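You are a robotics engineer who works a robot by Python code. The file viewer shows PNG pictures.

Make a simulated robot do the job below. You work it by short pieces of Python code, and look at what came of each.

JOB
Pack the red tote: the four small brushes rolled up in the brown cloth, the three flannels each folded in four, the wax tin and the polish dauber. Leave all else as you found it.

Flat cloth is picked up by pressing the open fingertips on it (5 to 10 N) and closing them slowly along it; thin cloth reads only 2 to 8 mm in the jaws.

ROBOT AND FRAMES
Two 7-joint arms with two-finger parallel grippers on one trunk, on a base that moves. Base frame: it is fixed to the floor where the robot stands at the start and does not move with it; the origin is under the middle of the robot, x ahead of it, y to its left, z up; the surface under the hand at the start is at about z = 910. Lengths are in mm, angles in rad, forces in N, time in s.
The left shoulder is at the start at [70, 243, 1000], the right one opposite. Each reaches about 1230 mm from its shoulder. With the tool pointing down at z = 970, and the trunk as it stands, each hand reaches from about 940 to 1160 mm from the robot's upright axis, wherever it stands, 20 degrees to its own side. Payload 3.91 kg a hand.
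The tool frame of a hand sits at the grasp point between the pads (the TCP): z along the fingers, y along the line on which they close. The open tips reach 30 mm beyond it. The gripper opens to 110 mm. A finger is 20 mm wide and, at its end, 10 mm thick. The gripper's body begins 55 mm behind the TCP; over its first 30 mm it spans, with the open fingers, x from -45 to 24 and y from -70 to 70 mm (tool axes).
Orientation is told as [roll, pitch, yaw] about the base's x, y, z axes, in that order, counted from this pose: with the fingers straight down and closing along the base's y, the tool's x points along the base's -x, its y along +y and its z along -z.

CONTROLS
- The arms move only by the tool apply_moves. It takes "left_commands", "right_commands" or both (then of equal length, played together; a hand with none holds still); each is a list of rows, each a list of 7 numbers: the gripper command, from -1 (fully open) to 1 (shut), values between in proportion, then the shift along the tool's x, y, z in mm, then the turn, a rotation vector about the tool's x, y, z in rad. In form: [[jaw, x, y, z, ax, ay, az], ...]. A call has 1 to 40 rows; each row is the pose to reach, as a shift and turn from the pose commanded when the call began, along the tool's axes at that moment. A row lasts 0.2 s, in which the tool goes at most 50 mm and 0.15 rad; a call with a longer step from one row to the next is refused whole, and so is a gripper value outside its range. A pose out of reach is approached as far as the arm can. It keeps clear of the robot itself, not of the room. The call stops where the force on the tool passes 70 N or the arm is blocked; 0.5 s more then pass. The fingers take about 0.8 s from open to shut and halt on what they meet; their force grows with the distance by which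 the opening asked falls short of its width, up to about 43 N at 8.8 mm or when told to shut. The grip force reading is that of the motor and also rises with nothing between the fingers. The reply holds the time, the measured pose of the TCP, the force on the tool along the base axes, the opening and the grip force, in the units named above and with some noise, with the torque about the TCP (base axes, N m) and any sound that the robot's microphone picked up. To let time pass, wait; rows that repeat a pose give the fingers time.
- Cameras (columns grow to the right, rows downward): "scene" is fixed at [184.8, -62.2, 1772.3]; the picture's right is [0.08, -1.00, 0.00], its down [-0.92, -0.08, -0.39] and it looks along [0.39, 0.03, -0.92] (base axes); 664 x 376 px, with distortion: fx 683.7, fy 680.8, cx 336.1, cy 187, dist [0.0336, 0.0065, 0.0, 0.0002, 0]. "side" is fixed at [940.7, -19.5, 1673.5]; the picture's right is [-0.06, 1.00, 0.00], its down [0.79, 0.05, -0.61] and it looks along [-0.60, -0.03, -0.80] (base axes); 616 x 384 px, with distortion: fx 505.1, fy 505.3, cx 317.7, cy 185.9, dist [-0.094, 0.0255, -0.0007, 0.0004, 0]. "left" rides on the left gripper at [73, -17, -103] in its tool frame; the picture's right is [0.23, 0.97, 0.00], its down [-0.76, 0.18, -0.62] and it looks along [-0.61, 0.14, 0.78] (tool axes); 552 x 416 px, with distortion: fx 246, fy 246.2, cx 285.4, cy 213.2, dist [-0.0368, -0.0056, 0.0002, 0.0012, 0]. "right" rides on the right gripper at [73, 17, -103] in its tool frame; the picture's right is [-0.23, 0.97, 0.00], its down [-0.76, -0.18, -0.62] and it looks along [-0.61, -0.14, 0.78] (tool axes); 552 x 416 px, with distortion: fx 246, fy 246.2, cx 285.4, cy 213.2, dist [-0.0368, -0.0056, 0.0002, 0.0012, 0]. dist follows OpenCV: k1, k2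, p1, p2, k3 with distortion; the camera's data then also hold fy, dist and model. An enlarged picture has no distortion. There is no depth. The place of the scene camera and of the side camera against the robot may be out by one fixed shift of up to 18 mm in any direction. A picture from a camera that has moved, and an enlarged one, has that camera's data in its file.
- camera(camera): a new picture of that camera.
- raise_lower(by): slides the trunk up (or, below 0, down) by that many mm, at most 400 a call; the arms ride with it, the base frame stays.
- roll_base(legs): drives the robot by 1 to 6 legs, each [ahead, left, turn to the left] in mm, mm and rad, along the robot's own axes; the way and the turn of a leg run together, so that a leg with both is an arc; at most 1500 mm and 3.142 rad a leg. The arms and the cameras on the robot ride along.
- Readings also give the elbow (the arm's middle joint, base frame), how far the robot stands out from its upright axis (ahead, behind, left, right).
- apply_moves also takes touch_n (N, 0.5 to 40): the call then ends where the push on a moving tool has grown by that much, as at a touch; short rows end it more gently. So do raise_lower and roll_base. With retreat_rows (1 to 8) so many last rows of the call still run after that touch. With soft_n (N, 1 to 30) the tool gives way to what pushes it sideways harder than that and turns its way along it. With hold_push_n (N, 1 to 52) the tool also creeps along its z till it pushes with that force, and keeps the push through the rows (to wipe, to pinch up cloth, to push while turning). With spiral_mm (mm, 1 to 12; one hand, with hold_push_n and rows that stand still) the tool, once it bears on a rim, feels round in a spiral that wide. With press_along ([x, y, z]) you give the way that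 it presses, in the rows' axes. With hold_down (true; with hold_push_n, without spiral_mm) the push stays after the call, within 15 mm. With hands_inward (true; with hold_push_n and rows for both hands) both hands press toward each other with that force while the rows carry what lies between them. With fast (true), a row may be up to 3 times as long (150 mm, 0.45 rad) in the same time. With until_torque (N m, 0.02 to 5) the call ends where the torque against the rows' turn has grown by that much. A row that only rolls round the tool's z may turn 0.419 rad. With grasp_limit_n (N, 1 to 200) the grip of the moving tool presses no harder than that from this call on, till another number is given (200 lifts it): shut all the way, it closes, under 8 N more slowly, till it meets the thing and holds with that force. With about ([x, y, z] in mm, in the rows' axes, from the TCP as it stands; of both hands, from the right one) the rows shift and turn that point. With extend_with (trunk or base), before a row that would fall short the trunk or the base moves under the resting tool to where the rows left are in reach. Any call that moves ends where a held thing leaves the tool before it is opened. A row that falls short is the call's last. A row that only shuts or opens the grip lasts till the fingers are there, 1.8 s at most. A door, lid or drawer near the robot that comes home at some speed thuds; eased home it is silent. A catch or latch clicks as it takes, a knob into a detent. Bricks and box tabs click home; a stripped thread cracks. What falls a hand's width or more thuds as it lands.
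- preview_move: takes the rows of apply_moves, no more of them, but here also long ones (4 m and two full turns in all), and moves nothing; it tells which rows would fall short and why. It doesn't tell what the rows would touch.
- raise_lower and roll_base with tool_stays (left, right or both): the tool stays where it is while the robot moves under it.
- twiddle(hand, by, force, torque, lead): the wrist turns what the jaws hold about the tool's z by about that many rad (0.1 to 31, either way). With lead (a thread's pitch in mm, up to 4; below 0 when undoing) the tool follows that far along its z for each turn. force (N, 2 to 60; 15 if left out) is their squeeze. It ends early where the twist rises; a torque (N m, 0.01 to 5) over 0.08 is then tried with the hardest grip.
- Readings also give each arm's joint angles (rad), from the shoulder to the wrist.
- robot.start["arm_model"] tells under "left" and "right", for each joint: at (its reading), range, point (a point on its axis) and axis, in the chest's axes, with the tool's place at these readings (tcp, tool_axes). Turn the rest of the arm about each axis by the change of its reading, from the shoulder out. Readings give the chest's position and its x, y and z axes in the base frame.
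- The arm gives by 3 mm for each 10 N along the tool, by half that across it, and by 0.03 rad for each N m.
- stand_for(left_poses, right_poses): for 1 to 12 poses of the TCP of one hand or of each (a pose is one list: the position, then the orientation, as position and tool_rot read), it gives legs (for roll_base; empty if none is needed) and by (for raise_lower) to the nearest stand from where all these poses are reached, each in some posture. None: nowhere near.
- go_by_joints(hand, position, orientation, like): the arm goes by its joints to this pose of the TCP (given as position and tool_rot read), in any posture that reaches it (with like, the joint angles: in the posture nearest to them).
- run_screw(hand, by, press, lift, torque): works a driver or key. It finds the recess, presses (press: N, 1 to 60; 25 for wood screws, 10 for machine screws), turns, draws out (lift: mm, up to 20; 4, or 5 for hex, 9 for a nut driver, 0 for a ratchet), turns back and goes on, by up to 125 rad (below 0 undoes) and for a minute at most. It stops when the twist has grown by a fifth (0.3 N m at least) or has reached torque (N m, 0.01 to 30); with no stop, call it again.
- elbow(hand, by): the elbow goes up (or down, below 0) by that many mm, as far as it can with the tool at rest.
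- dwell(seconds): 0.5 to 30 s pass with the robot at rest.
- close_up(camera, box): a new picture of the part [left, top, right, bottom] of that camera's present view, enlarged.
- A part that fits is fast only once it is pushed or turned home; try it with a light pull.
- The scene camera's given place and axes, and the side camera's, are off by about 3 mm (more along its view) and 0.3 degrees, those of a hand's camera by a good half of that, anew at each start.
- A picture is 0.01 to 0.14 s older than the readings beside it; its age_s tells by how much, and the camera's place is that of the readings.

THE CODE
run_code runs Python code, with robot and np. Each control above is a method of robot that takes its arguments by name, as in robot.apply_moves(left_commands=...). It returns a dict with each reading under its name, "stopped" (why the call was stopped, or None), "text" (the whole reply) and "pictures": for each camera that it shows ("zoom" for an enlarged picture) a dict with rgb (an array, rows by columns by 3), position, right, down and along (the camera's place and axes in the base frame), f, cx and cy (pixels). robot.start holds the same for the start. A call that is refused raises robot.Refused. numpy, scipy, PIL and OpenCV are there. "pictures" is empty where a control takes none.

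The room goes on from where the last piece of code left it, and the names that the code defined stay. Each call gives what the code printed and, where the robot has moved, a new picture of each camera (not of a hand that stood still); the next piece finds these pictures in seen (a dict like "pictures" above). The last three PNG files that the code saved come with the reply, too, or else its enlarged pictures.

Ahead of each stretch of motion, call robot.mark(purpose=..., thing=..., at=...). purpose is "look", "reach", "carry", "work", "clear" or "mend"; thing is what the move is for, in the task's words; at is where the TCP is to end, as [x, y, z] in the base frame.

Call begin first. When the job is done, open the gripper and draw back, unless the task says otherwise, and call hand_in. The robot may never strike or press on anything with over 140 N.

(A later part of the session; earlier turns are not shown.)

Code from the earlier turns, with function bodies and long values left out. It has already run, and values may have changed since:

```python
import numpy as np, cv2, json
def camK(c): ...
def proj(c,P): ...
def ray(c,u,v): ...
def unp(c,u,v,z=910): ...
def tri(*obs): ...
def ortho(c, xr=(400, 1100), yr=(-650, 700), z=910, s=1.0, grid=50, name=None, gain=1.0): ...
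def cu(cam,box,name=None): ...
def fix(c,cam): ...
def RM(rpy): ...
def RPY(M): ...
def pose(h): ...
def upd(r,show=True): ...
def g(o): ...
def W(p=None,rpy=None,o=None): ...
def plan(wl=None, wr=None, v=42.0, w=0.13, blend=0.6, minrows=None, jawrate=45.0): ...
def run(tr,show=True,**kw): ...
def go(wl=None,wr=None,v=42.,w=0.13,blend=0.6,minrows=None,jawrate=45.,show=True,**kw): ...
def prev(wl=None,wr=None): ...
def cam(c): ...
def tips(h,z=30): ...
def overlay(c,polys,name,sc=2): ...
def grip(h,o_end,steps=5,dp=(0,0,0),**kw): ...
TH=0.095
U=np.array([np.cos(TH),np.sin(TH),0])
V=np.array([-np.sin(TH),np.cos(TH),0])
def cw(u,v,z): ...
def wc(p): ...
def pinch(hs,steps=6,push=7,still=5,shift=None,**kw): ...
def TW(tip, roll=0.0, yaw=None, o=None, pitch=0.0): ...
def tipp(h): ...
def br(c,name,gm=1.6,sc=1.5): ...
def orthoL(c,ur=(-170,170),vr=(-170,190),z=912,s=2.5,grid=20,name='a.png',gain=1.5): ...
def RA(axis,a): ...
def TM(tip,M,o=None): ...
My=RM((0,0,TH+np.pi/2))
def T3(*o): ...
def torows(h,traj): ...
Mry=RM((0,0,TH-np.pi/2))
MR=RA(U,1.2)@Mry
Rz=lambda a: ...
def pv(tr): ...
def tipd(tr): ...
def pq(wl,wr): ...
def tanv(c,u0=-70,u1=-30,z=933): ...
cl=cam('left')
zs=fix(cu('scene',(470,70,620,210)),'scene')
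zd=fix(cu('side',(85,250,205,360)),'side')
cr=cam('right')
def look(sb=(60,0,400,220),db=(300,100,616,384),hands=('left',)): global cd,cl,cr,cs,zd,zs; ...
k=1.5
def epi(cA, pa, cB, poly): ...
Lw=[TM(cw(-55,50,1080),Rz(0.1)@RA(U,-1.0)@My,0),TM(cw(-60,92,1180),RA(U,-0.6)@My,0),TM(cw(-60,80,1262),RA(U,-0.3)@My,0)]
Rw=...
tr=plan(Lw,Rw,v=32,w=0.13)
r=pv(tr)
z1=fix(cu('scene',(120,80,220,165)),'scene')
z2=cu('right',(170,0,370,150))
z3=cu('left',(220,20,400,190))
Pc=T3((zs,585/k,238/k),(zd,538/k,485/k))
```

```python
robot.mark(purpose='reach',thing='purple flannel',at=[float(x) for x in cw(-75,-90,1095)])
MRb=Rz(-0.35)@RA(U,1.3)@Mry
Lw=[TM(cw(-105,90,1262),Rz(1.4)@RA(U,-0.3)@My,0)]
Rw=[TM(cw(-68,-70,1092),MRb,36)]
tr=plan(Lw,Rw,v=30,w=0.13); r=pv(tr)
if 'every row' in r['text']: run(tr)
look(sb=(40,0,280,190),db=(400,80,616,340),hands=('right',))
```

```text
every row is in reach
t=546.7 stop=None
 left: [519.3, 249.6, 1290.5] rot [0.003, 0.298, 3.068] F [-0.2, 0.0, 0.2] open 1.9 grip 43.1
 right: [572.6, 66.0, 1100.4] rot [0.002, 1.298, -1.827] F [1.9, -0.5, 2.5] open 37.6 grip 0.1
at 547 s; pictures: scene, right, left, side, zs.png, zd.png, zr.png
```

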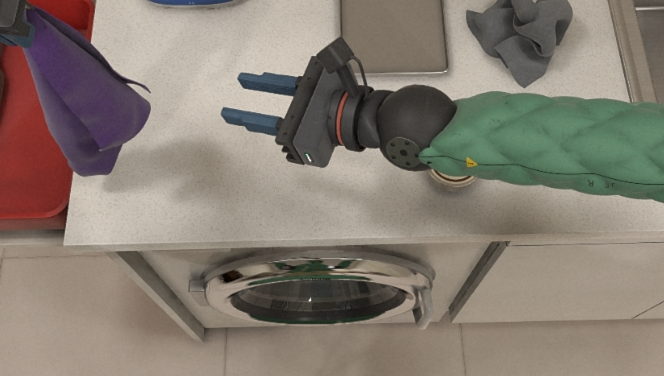

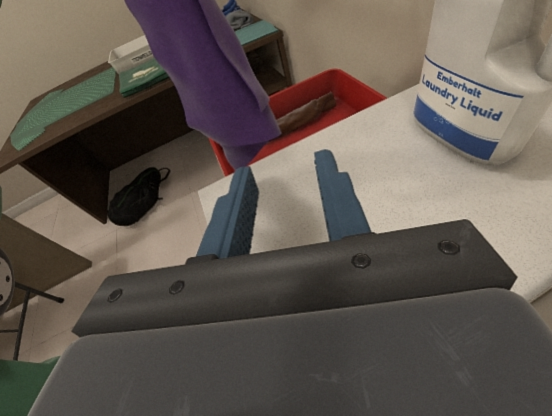

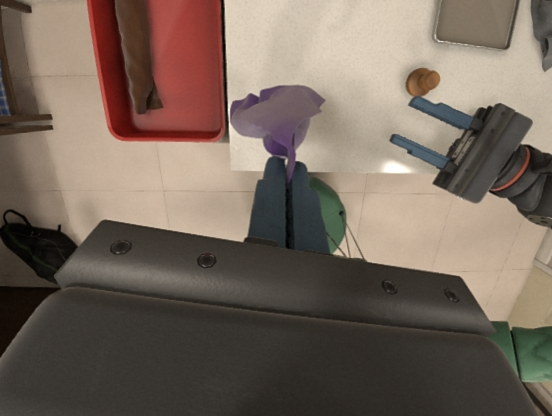

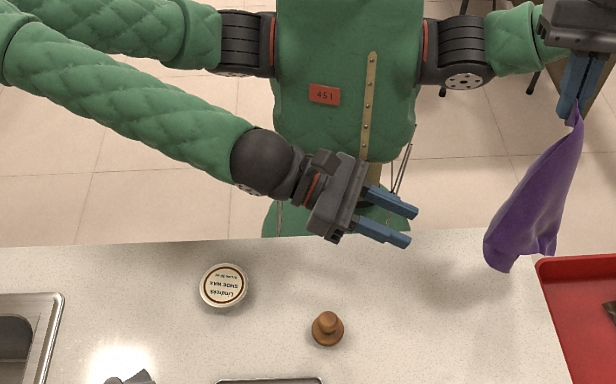

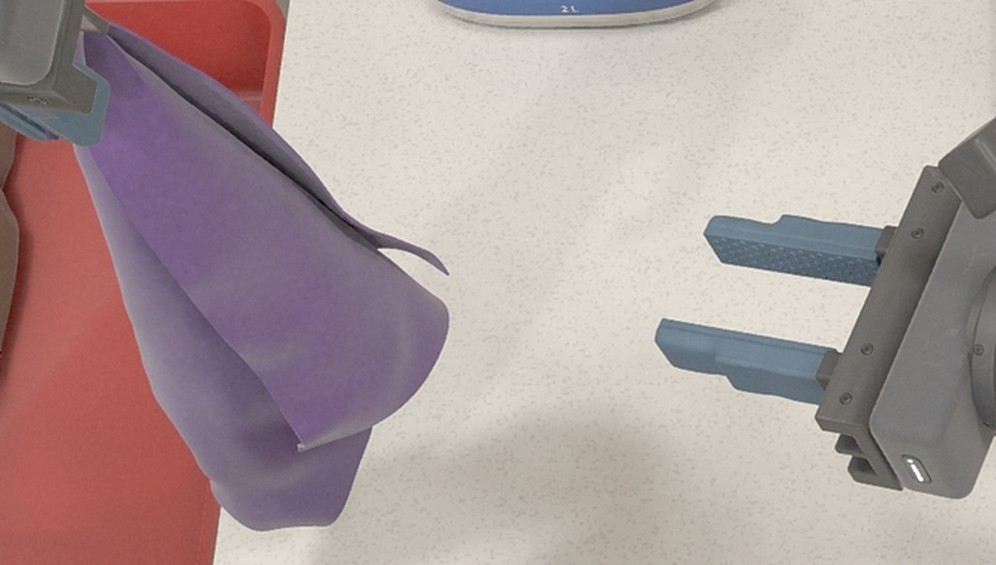

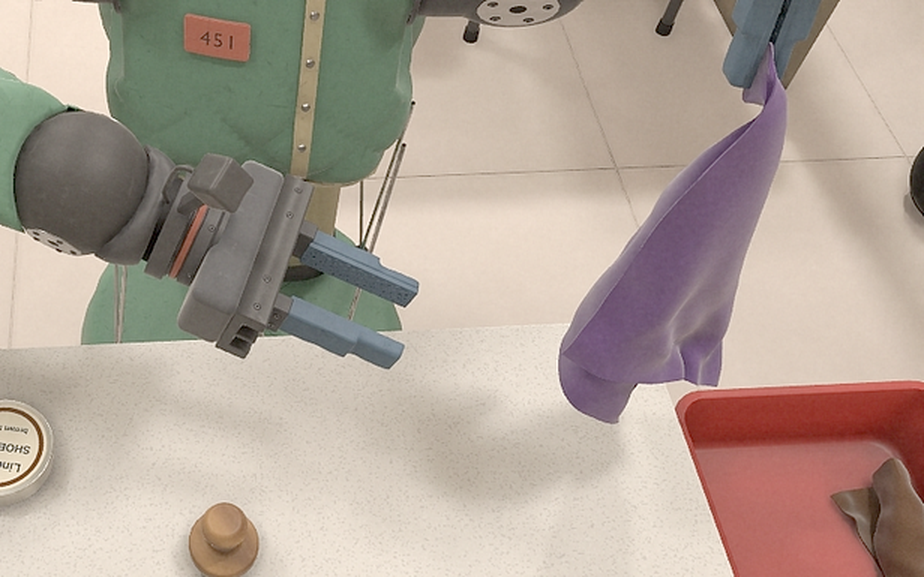

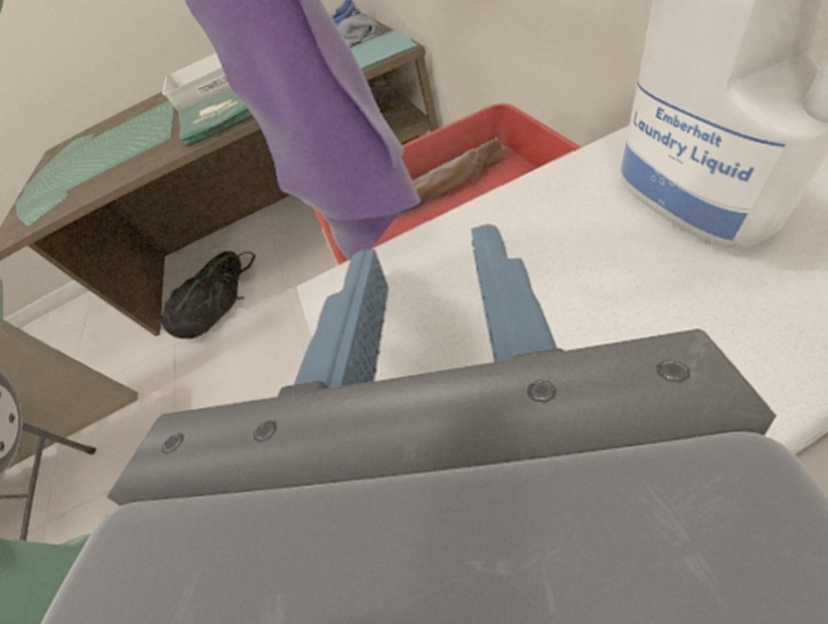

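```python
z1=fix(cu('scene',(105,55,175,125)),'scene'); br(z1,'z1.png',gm=1.8,sc=1.2)
z2=cu('right',(200,50,320,170)); br(z2,'z2.png',gm=1.8,sc=1.2)
z3=cu('left',(270,65,345,140)); br(z3,'z3.png',gm=1.8,sc=1.2)
print(T3((zs,449/k,274/k),(zd,560/k,355/k)))
print(T3((zs,449/k,274/k),(cr,397/k,168/k)))
print(T3((zs,449/k,274/k),(cl,325,99)))
```

```text
(array([ -53.1,   28. , 1079.1]), array([0.3, 0.3]))
(array([ -50.7,   29.3, 1075.5]), array([0.1, 0.1]))
(array([ -49.8,   29.9, 1073.7]), array([0., 0.]))
at 550 s; pictures: z1.png, z2.png, z3.png
```

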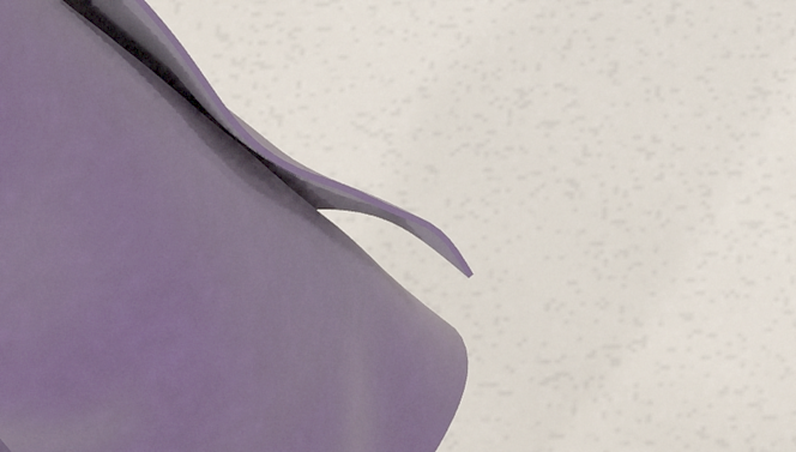

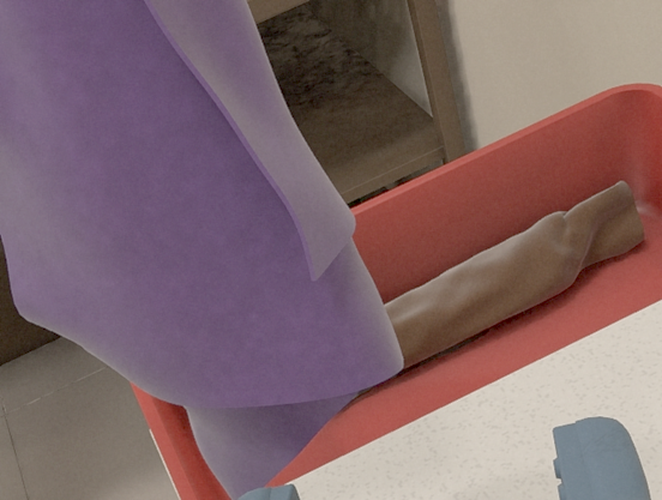

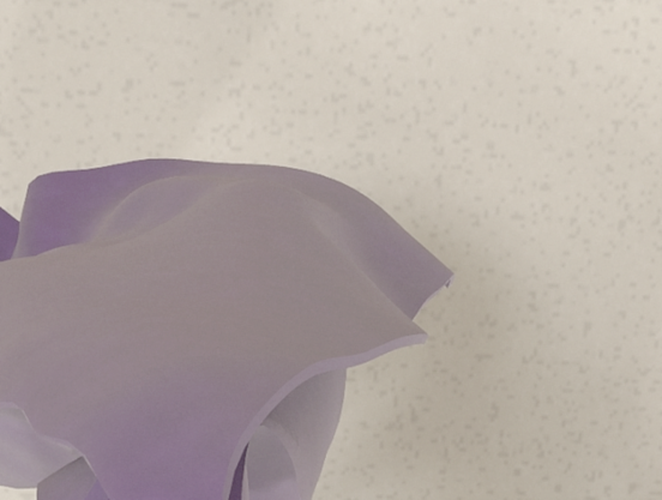

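```python
k=1.2
print(T3((z1,471/k,275/k),(z2,313/k,281/k),(z3,452/k,272/k)))
print('top edge',epi(z1,(400,212),z2,[(313,281),(290,210),(230,120)]),epi(z1,(320,178),z2,[(313,281),(290,210),(230,120),(150,0)]))
print('low edge',epi(z1,(350,210),z2,[(313,281),(355,232)]))
print('inner fold',epi(z1,(465,350),z2,[(402,360),(380,390),(300,405)]))
for zz in (1070,1080,1090): print(zz,[wc(unp(z1,u/k,v/k,zz)).round() for u,v in ((317,210),(390,275),(260,165))])
k=1.5
```

```text
(array([ -58.8,   28.1, 1076.3]), array([0.3, 1.5, 1.5]))
top edge (array([ -62.1,   33.2, 1103.5]), array([0., 0.]), array([255., 157.])) (array([ -66.3,   41.8, 1121.8]), array([0.1, 0.1]), array([189.,  58.]))
low edge (array([ -41.8,   53.2, 1069.5]), array([1., 1.]), array([355., 232.]))
inner fold (array([ -50.2,   40.2, 1034.1]), array([0.1, 0.1]), array([384., 385.]))
1070 [array([ -41.,   60., 1070.]), array([ -55.,   45., 1070.]), array([ -31.,   71., 1070.])]
1080 [array([ -47.,   56., 1080.]), array([ -61.,   41., 1080.]), array([ -37.,   68., 1080.])]
1090 [array([ -53.,   53., 1090.]), array([ -67.,   38., 1090.]), array([ -44.,   64., 1090.])]
at 550 s; pictures: none, as the robot has not moved
```

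```python
MRb=Rz(-0.55)@RA(U,1.3)@Mry
tp=cw(-51,41,1084); d=MRb[:,2]
robot.mark(purpose='reach',thing='purple flannel',at=[float(x) for x in tp-30*d])
go(None,[TM(tp-45*d,MRb,27),TM(tp,MRb,27),TM(tp,MRb,0)],v=[30,15,15],minrows=[1,1,3])
z1=fix(cu('scene',(105,55,205,135)),'scene'); br(z1,'z1.png',gm=1.8,sc=1.2)
z2=cu('right',(200,70,370,220)); br(z2,'z2.png',gm=1.8,sc=1.2)
z3=cu('left',(260,55,365,150)); br(z3,'z3.png',gm=1.8,sc=1.2)
```

```text
t=552.4 stop=None
 left: [519.3, 249.7, 1290.5] rot [0.003, 0.299, 3.067] F [0.0, 0.1, 0.0] open 1.9 grip 43.1
 right: [573.6, 178.4, 1091.9] rot [0.018, 1.299, -2.005] F [1.9, -0.5, 1.9] open 1.8 grip 32.6
at 553 s; pictures: scene, right, side, z1.png, z2.png, z3.png
```

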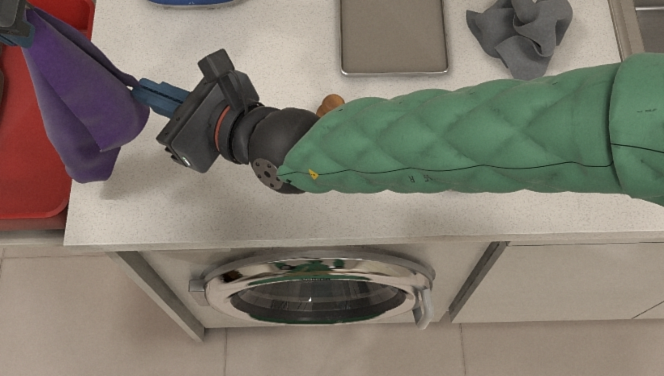

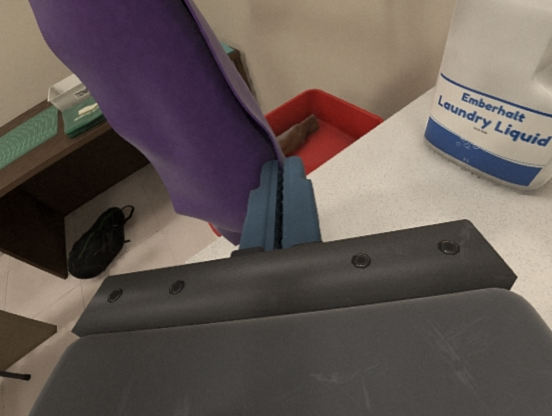

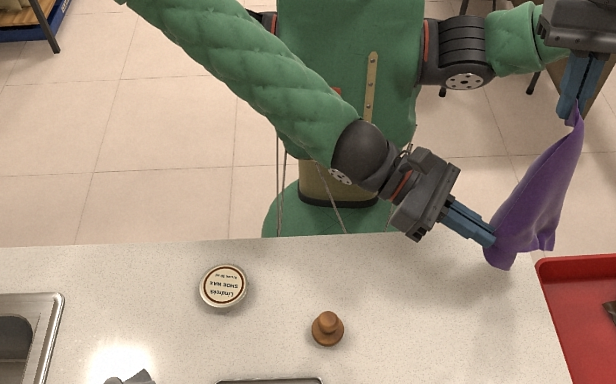

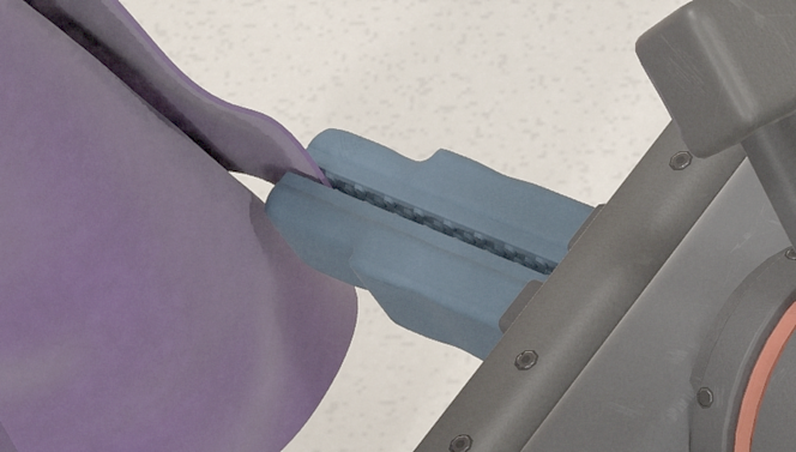

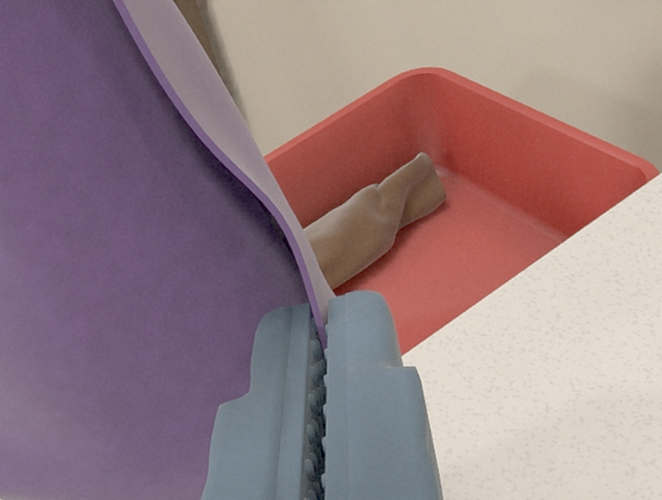

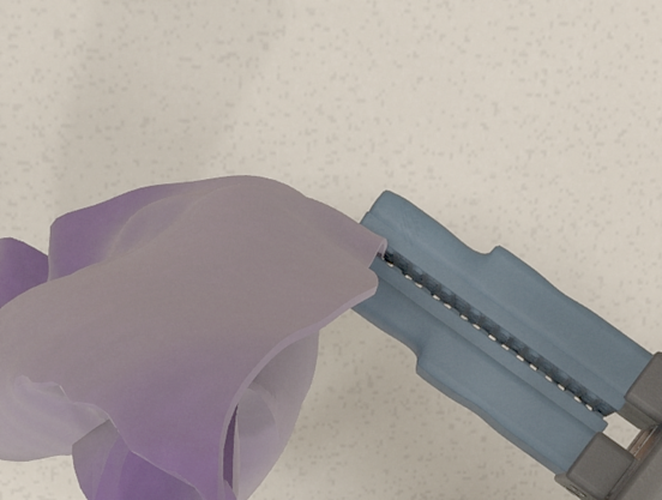

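```python
robot.mark(purpose='work',thing='purple flannel',at=[float(x) for x in cw(-100,-95,1200)])
Lw=[TM(cw(-103,110,1245),Rz(0.9)@RA(U,-0.15)@My,0),TM(cw(-100,118,1205),Rz(0.4)@RA(U,0.05)@My,0),TM(cw(-100,118,1170),RA(U,0.25)@My,0)]
Rw=[TM(cw(-75,-20,1110),Rz(-0.35)@RA(U,1.0)@Mry,0),TM(cw(-92,-65,1145),Rz(-0.15)@RA(U,0.65)@Mry,0),TM(cw(-100,-84,1170),RA(U,0.35)@Mry,0)]
tr=plan(Lw,Rw,v=30,w=0.13); print(tipd(tr)); r=pv(tr)
if 'every row' in r['text']:
    run(tr)
    look(sb=(0,0,380,220),db=(330,100,616,360),hands=('left',))
```

```text
[191. 188. 185. 185. 187. 186. 185. 186. 190. 193. 195. 198. 201. 202.]
every row is in reach
t=556.7 stop=None
 left: [531.2, 269.5, 1198.4] rot [0.002, -0.253, 1.667] F [-0.2, 0.4, -0.3] open 1.9 grip 43.1
 right: [550.3, 65.9, 1197.2] rot [0.0, 0.354, -1.478] F [-0.2, -0.9, 0.1] open 1.7 grip 32.7
at 557 s; pictures: scene, right, left, side, zs.png, zd.png, zl.png
```

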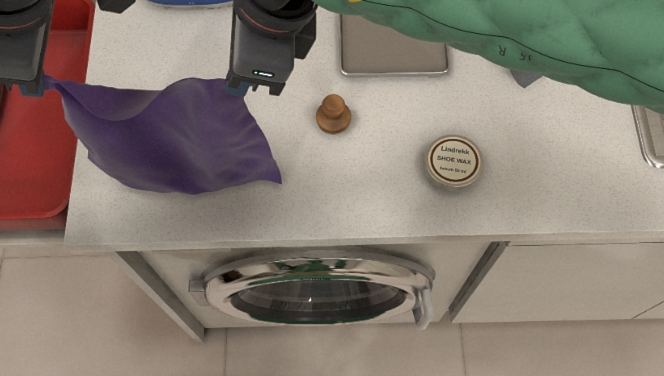

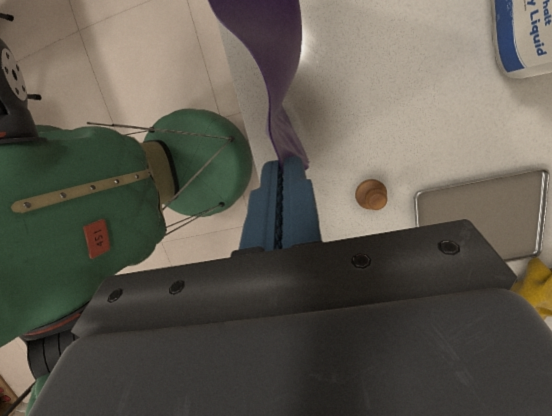

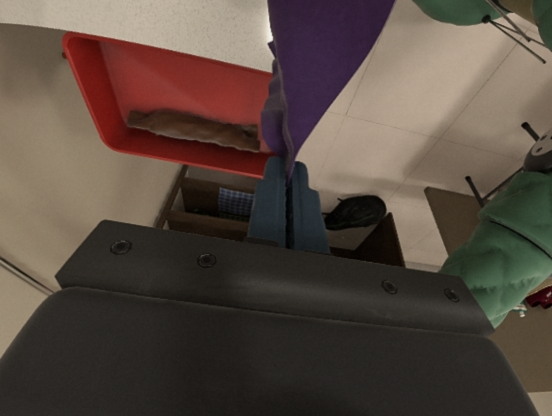

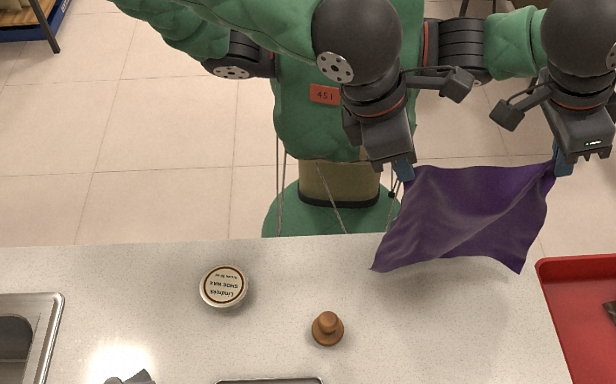

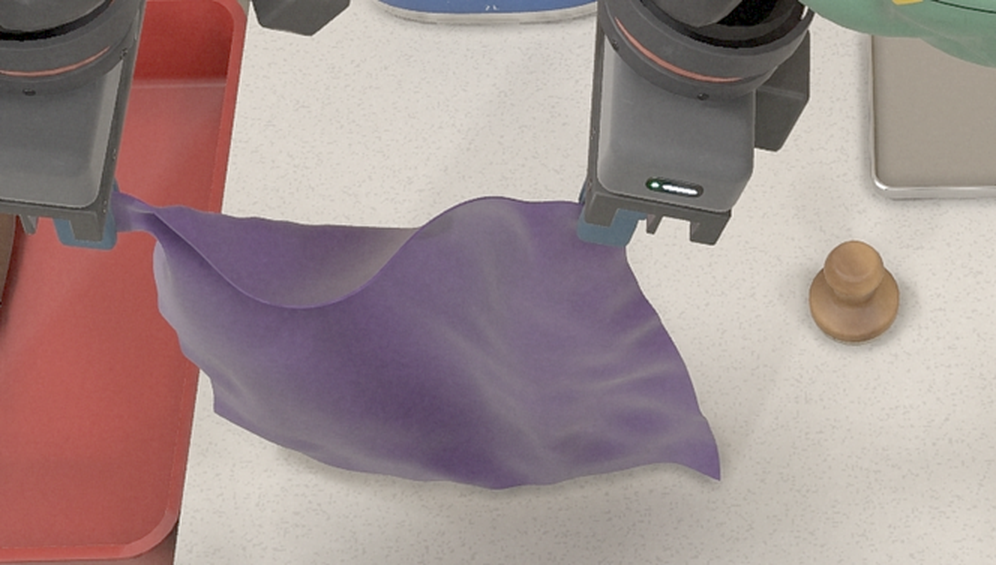

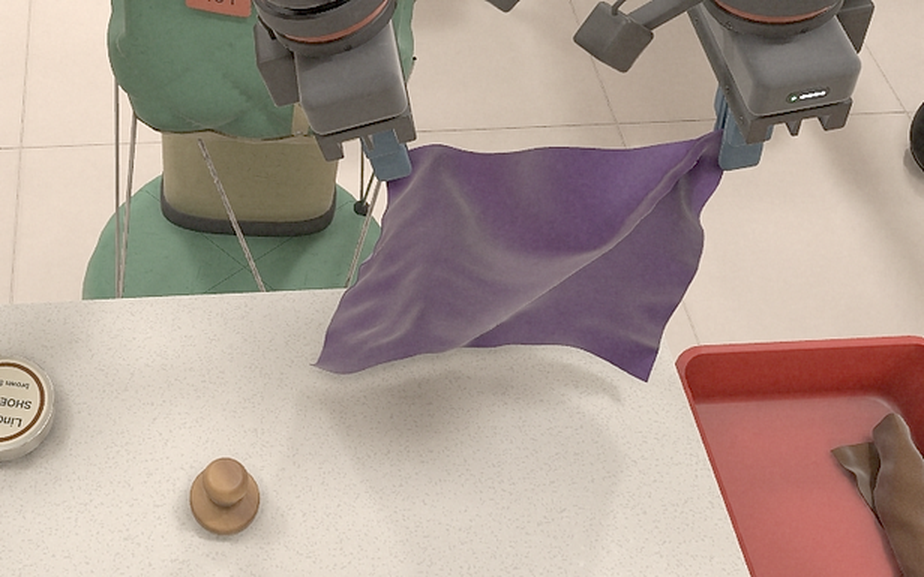

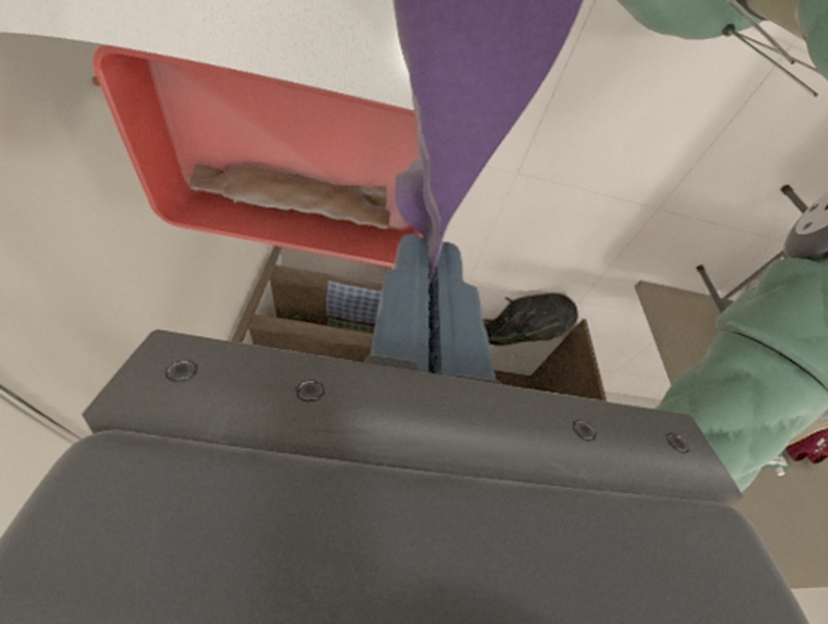

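```python
k=1.5
BR=T3((zs,720/k,480/k),(zd,315/k,366/k));BL=T3((zs,214/k,411/k),(zd,648/k,381/k));print(BR,BL,np.linalg.norm(BR[0]-BL[0]))
topS=[(115,193),(160,222),(210,267),(260,300),(310,307),(360,288),(410,238),(460,205),(500,197),(580,204)]
topD=[(718,132),(680,142),(600,148),(520,150),(480,153),(440,144),(412,150)]
P=np.array([epi(zs,p,zd,topD)[0] for p in topS]);print(P.round()); print(np.linalg.norm(np.diff(P,axis=0),axis=1).sum(),np.linalg.norm(P[0]-P[-1]))
```

```text
(array([-105.7, -111.6,  914.9]), array([0.9, 0.9])) (array([-73.5, 145.5, 935.5]), array([7.5, 7.5])) 259.92616259237934
[[-102.  100. 1194.]
 [-106.   87. 1180.]
 [-118.   72. 1164.]
 [-126.   54. 1152.]
 [-128.   35. 1149.]
 [-123.   14. 1156.]
 [-110.   -9. 1172.]
 [-101.  -30. 1182.]
 [-101.  -47. 1186.]
 [-103.  -77. 1184.]]
212.9153372295391 177.6589429215428
at 557 s; pictures: none, as the robot has not moved
```

```python
MLf=RA(U,0.25)@My; MRf=RA(U,0.3)@Mry
vL,vR=128,-103
robot.mark(purpose='work',thing='purple flannel',at=[float(x) for x in cw(78,vR,1060)])
path=[(-92,1172),(-45,1138),(25,1078),(78,1030)]
Lw=[TM(cw(u,vL,z),MLf,0) for u,z in path]; Rw=[TM(cw(u,vR,z),MRf,0) for u,z in path]
tr=plan(Lw,Rw,v=[10,24,24,24],w=0.13); r=pv(tr)
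if 'every row' in r['text']:
    run(tr)
    cs=cam('scene'); cd=cam('side')
    orthoL(cs,ur=(-170,170),vr=(-170,190),name='a.png',gain=1.7);orthoL(cd,ur=(-170,170),vr=(-170,190),name='b.png',gain=1.7)
```

```text
every row is in reach
t=560.5 stop=None
 left: [706.5, 296.3, 1060.9] rot [-0.007, -0.25, 1.67] F [-0.1, 0.3, -0.3] open 1.9 grip 42.8
 right: [728.7, 64.5, 1059.1] rot [-0.002, 0.3, -1.477] F [-0.5, -1.0, 0.4] open 1.7 grip 32.6
at 561 s; pictures: scene, right, left, side, a.png, b.png
```

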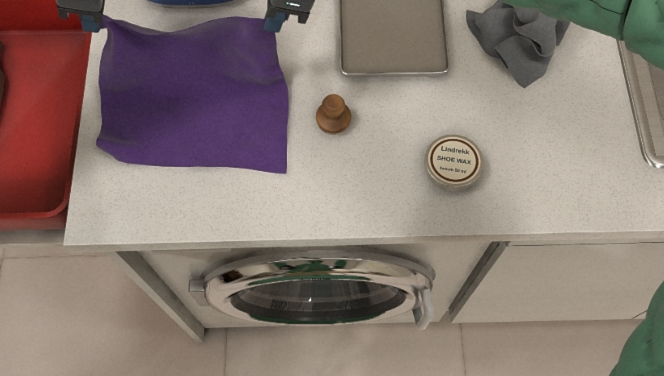

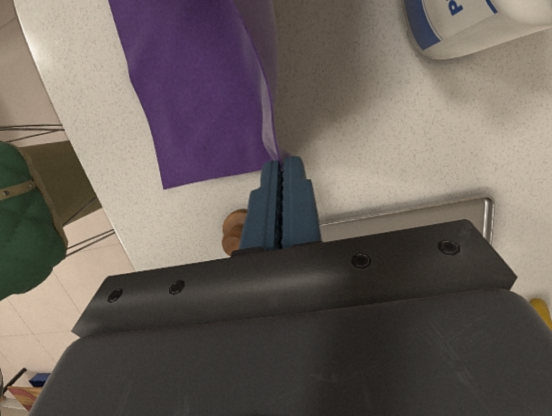

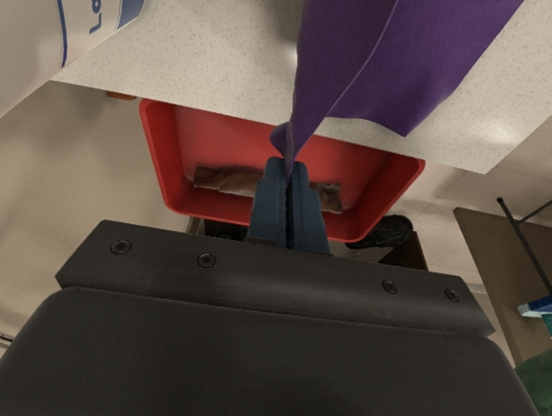

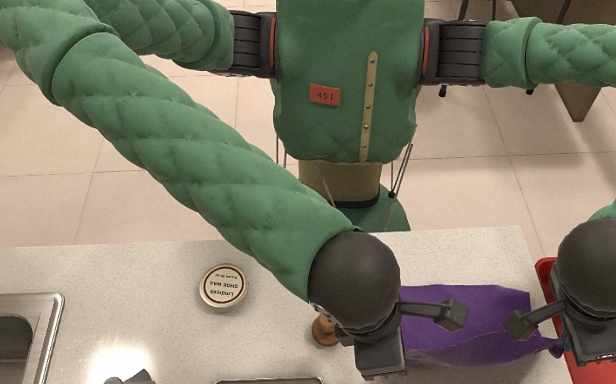

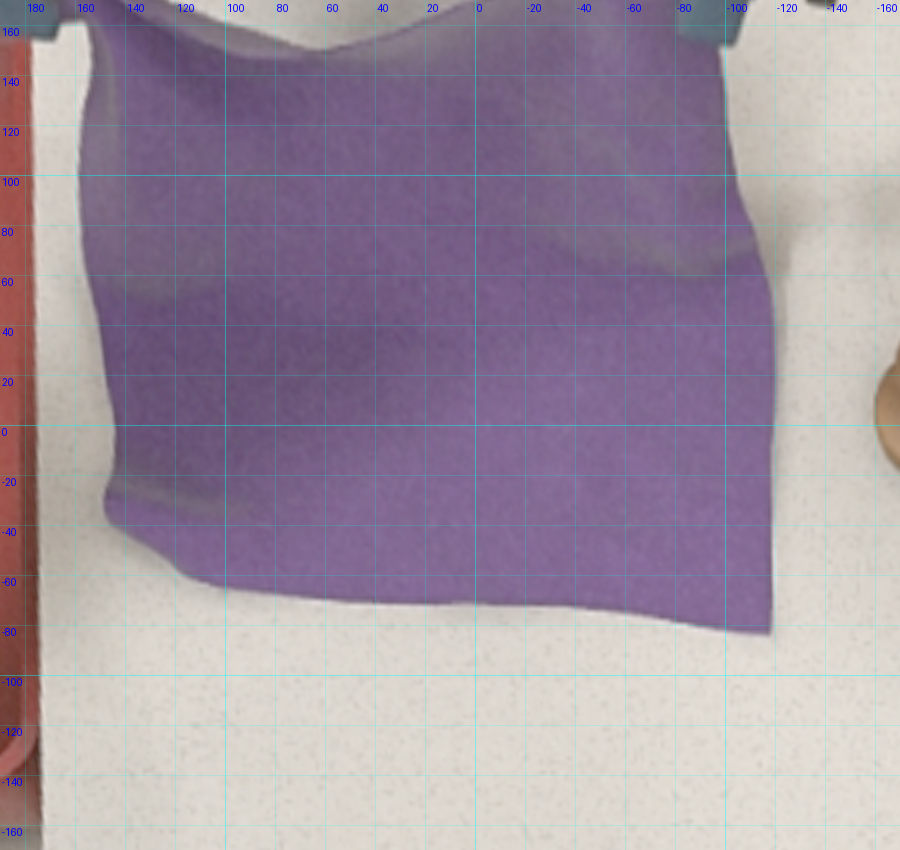

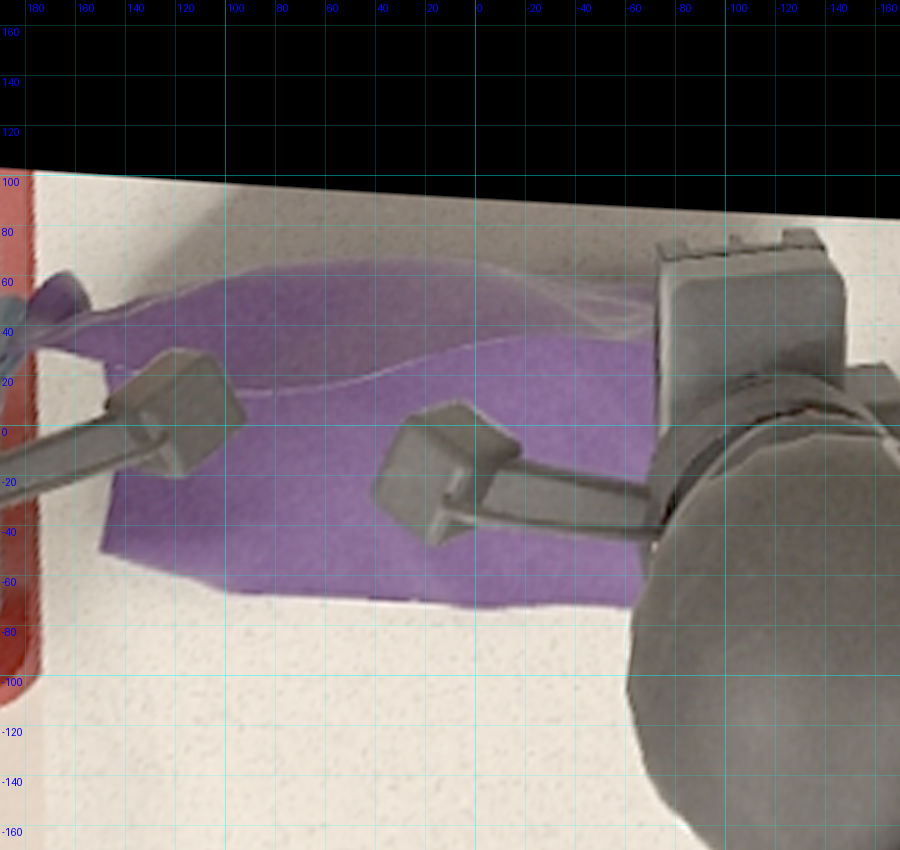

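```python
z1=fix(cu('scene',(85,110,165,180)),'scene'); br(z1,'z1.png',gm=2.2,sc=1.2)
z2=cu('left',(330,50,480,160)); br(z2,'z2.png',gm=2.4,sc=1.5)
z3=fix(cu('side',(480,270,550,330)),'side'); br(z3,'z3.png',gm=2.2,sc=1.2)
```

```text
at 561 s; pictures: z1.png, z2.png, z3.png
```

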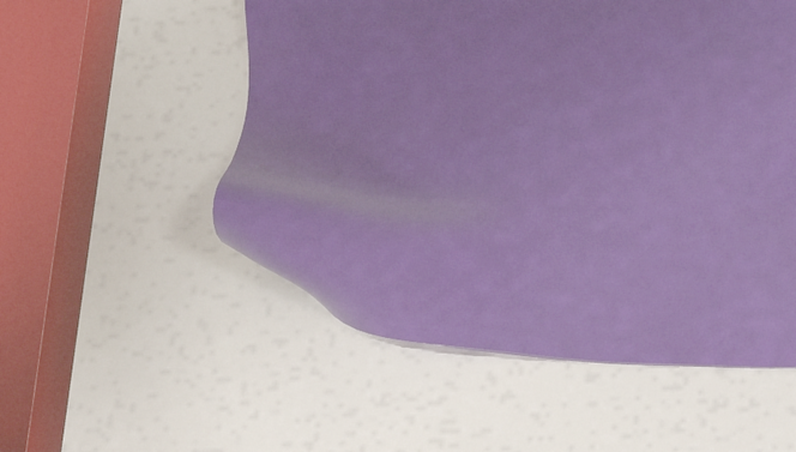

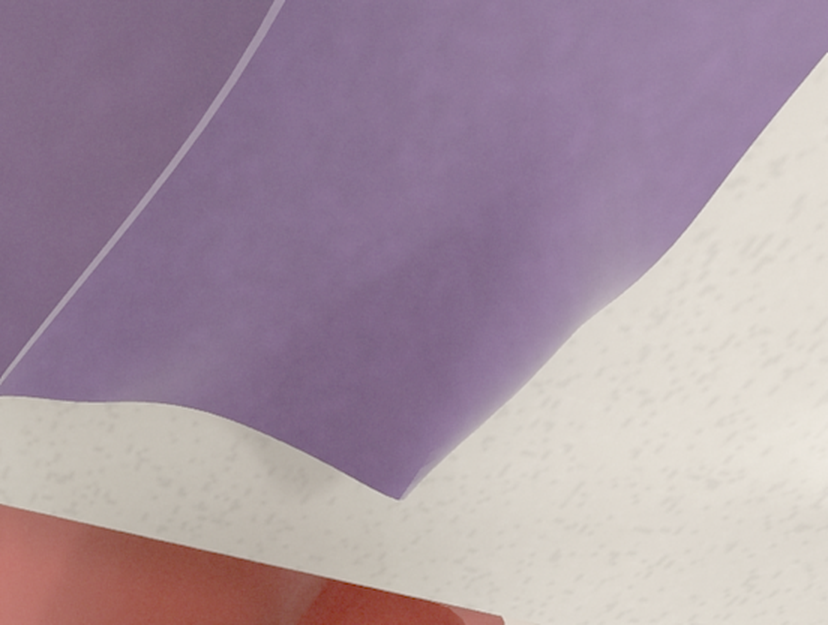

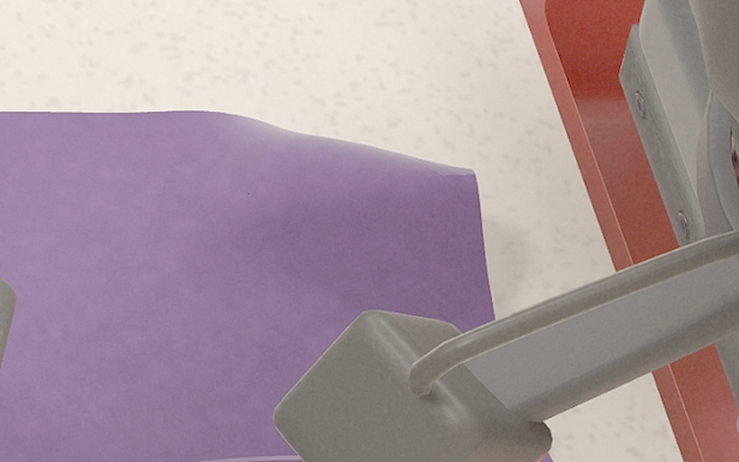

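```python
robot.mark(purpose='mend',thing='purple flannel',at=[float(x) for x in cw(70,vR,1060)])
path=[(20,1130),(-90,1200),(-205,1195),(-212,1135),(-150,1120),(-40,1075),(70,1030)]
Lw=[TM(cw(u,vL+2,z),MLf,0) for u,z in path]; Rw=[TM(cw(u,vR-3,z),RA(U,0.2)@Mry,0) for u,z in path]
tr=plan(Lw,Rw,v=[36,36,34,24,26,28,26],w=0.13); r=pv(tr)
if 'every row' in r['text']:
    run(tr)
    cs=cam('scene'); cd=cam('side')
    orthoL(cs,ur=(-170,170),vr=(-170,190),name='a.png',gain=1.7);orthoL(cd,ur=(-170,170),vr=(-170,190),name='b.png',gain=1.7)
```

```text
every row is in reach
t=566.6 stop=None
 left: [699.8, 298.5, 1058.3] rot [0.002, -0.248, 1.662] F [0.1, 0.3, 0.0] open 1.9 grip 43.0
 right: [721.9, 65.3, 1059.7] rot [0.0, 0.197, -1.477] F [-0.3, -0.7, 0.0] open 1.7 grip 32.1
at 567 s; pictures: scene, right, left, side, a.png, b.png
```

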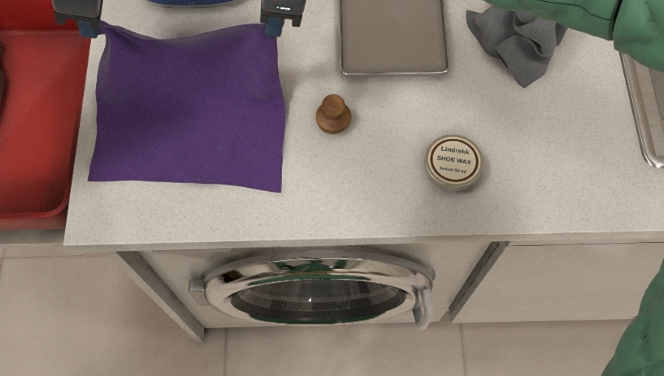

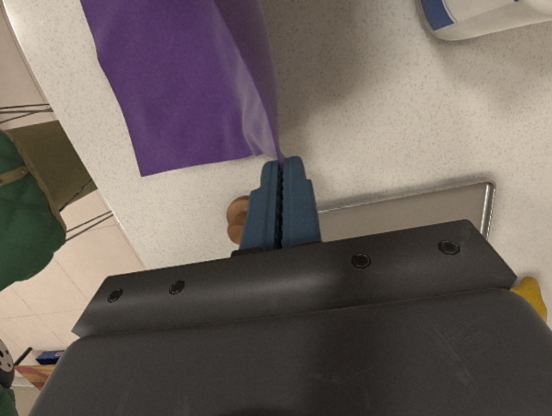

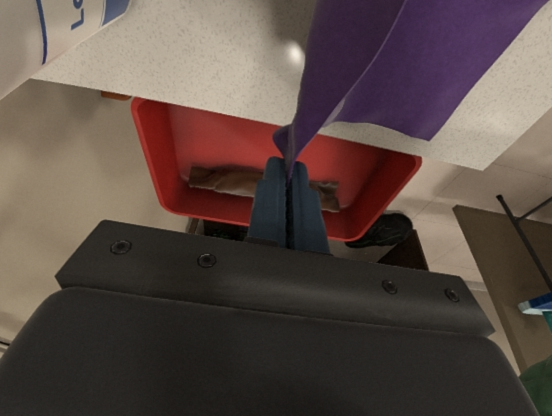

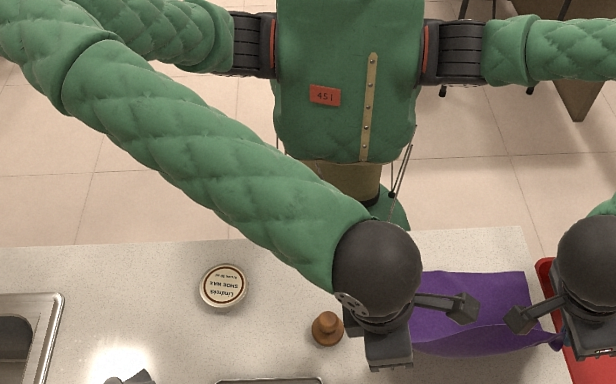

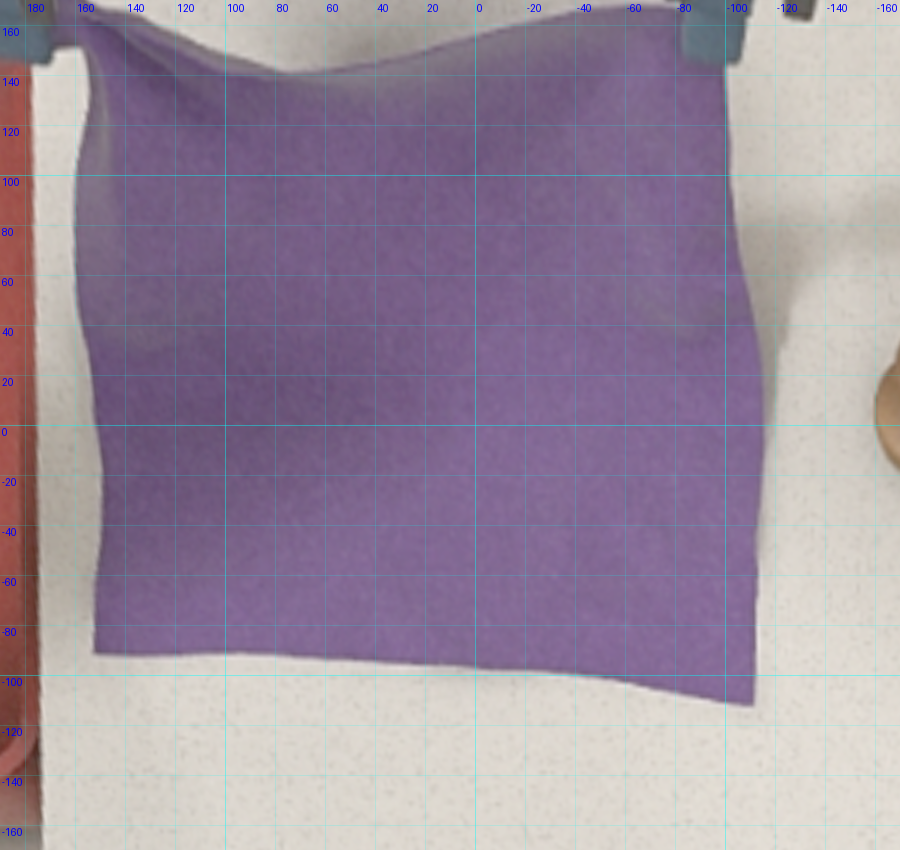

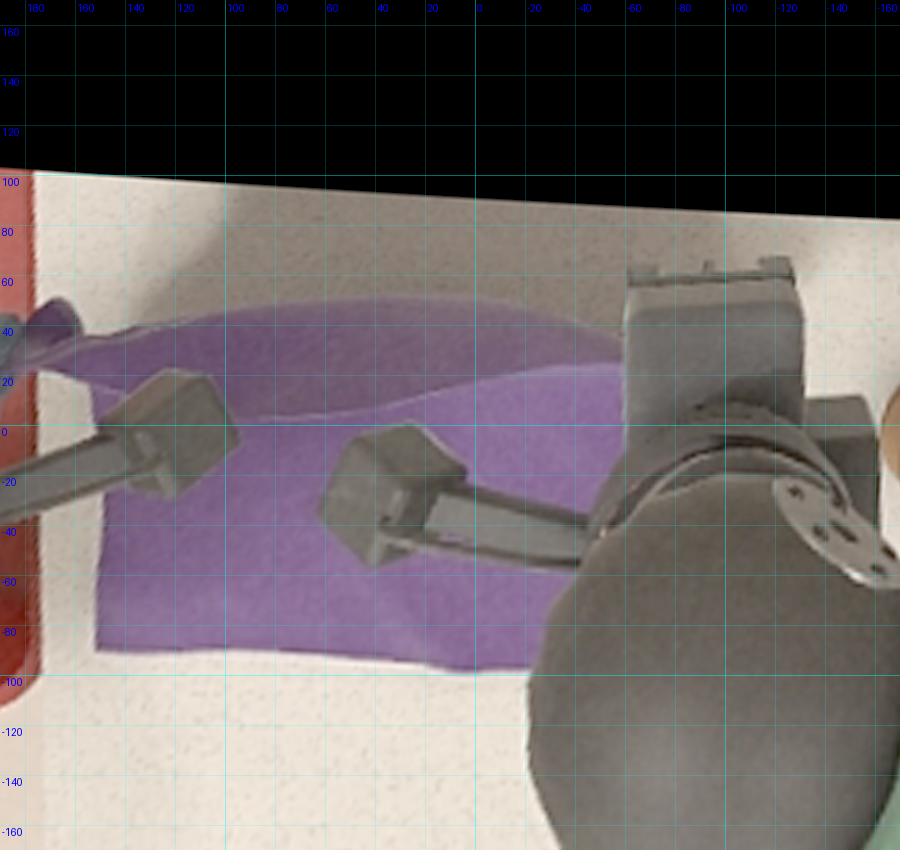

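```python
def foldpath(Lt,Rt,pit=-0.55,ro=(0.15,0.1)):
    tl=wc(tipp('left')); tr_=wc(tipp('right')); out=[]
    for t0,tt,Mb,r0 in ((tl,Lt,My,ro[0]),(tr_,Rt,Mry,ro[1])):
        w=[]
        for f,h,p in ((0.38,0.92,0.3),(0.78,0.5,0.75),(0.98,0.1,1),(1,0,1)):
            w.append(TM(cw(t0[0]+(tt[0]-t0[0])*f,t0[1]+(tt[1]-t0[1])*min(1,f*1.3),tt[2]+(t0[2]-tt[2])*h),RA(V,pit*p)@RA(U,r0)@Mb,0))
        out.append(w)
    return out
Lw,Rw=foldpath((-79,138,924),(-100,-100,924))
tr=plan(Lw,Rw,v=[24,24,20,8],w=0.12); print(tipd(tr)); r=pv(tr)
if 'every row' in r['text']:
    robot.mark(purpose='work',thing='purple flannel',at=[float(x) for x in tr['right'][-1][0]])
    run(tr)
    cs=cam('scene'); cd=cam('side'); cl=cam('left'); cr=cam('right')
    orthoL(cs,ur=(-170,120),vr=(-170,190),name='a.png',gain=1.7);br(cl,'zl.png',gm=2);br(cr,'zr.png',gm=2)
```

```text
[236. 236. 236. 237. 237. 238. 238. 238. 239. 239. 239. 239. 239. 239.]
left hand would fall short: row 12, 13, 14 (row 12: joint 4 at its end (1 is at the shoulder); short by 6.0 mm and 0.017 rad; the last pose is in reach with the trunk moved by -50.0 mm; with extend_with the robot looks for a place from which the rows are in reach)
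at 567 s; pictures: scene, side
```

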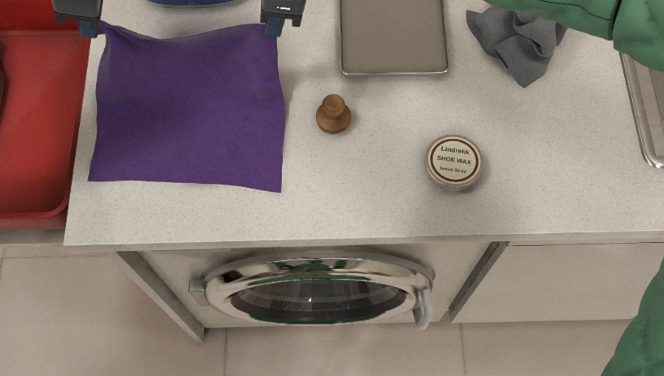

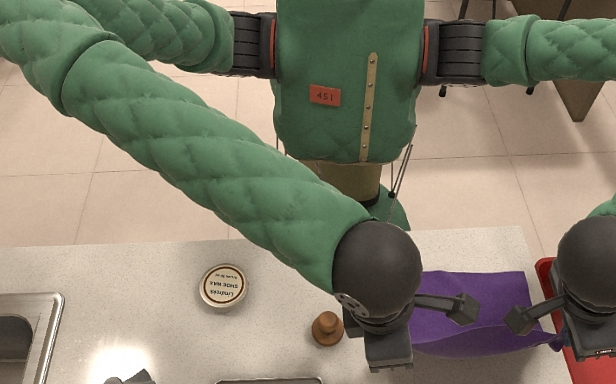

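```python
Lw,Rw=foldpath((-79,138,923),(-100,-100,923),pit=-0.36,ro=(0.05,0.05))
tr=plan(Lw,Rw,v=[24,24,20,8],w=0.12); r=pv(tr)
if 'every row' in r['text']:
    robot.mark(purpose='work',thing='purple flannel',at=[float(x) for x in tr['right'][-1][0]])
    run(tr)
    cs=cam('scene'); cd=cam('side'); cl=cam('left'); cr=cam('right')
    orthoL(cs,ur=(-170,120),vr=(-170,190),name='a.png',gain=1.7);br(cl,'zl.png',gm=2);br(cr,'zr.png',gm=2)
```

```text
every row is in reach
t=570.4 stop=None
 left: [539.0, 296.2, 951.7] rot [-0.354, -0.045, 1.688] F [0.1, 0.4, 0.1] open 1.9 grip 43.0
 right: [539.9, 56.2, 950.7] rot [0.361, 0.052, -1.456] F [0.3, -0.7, -0.7] open 1.7 grip 31.8
at 570 s; pictures: scene, right, left, side, a.png, zl.png, zr.png
```

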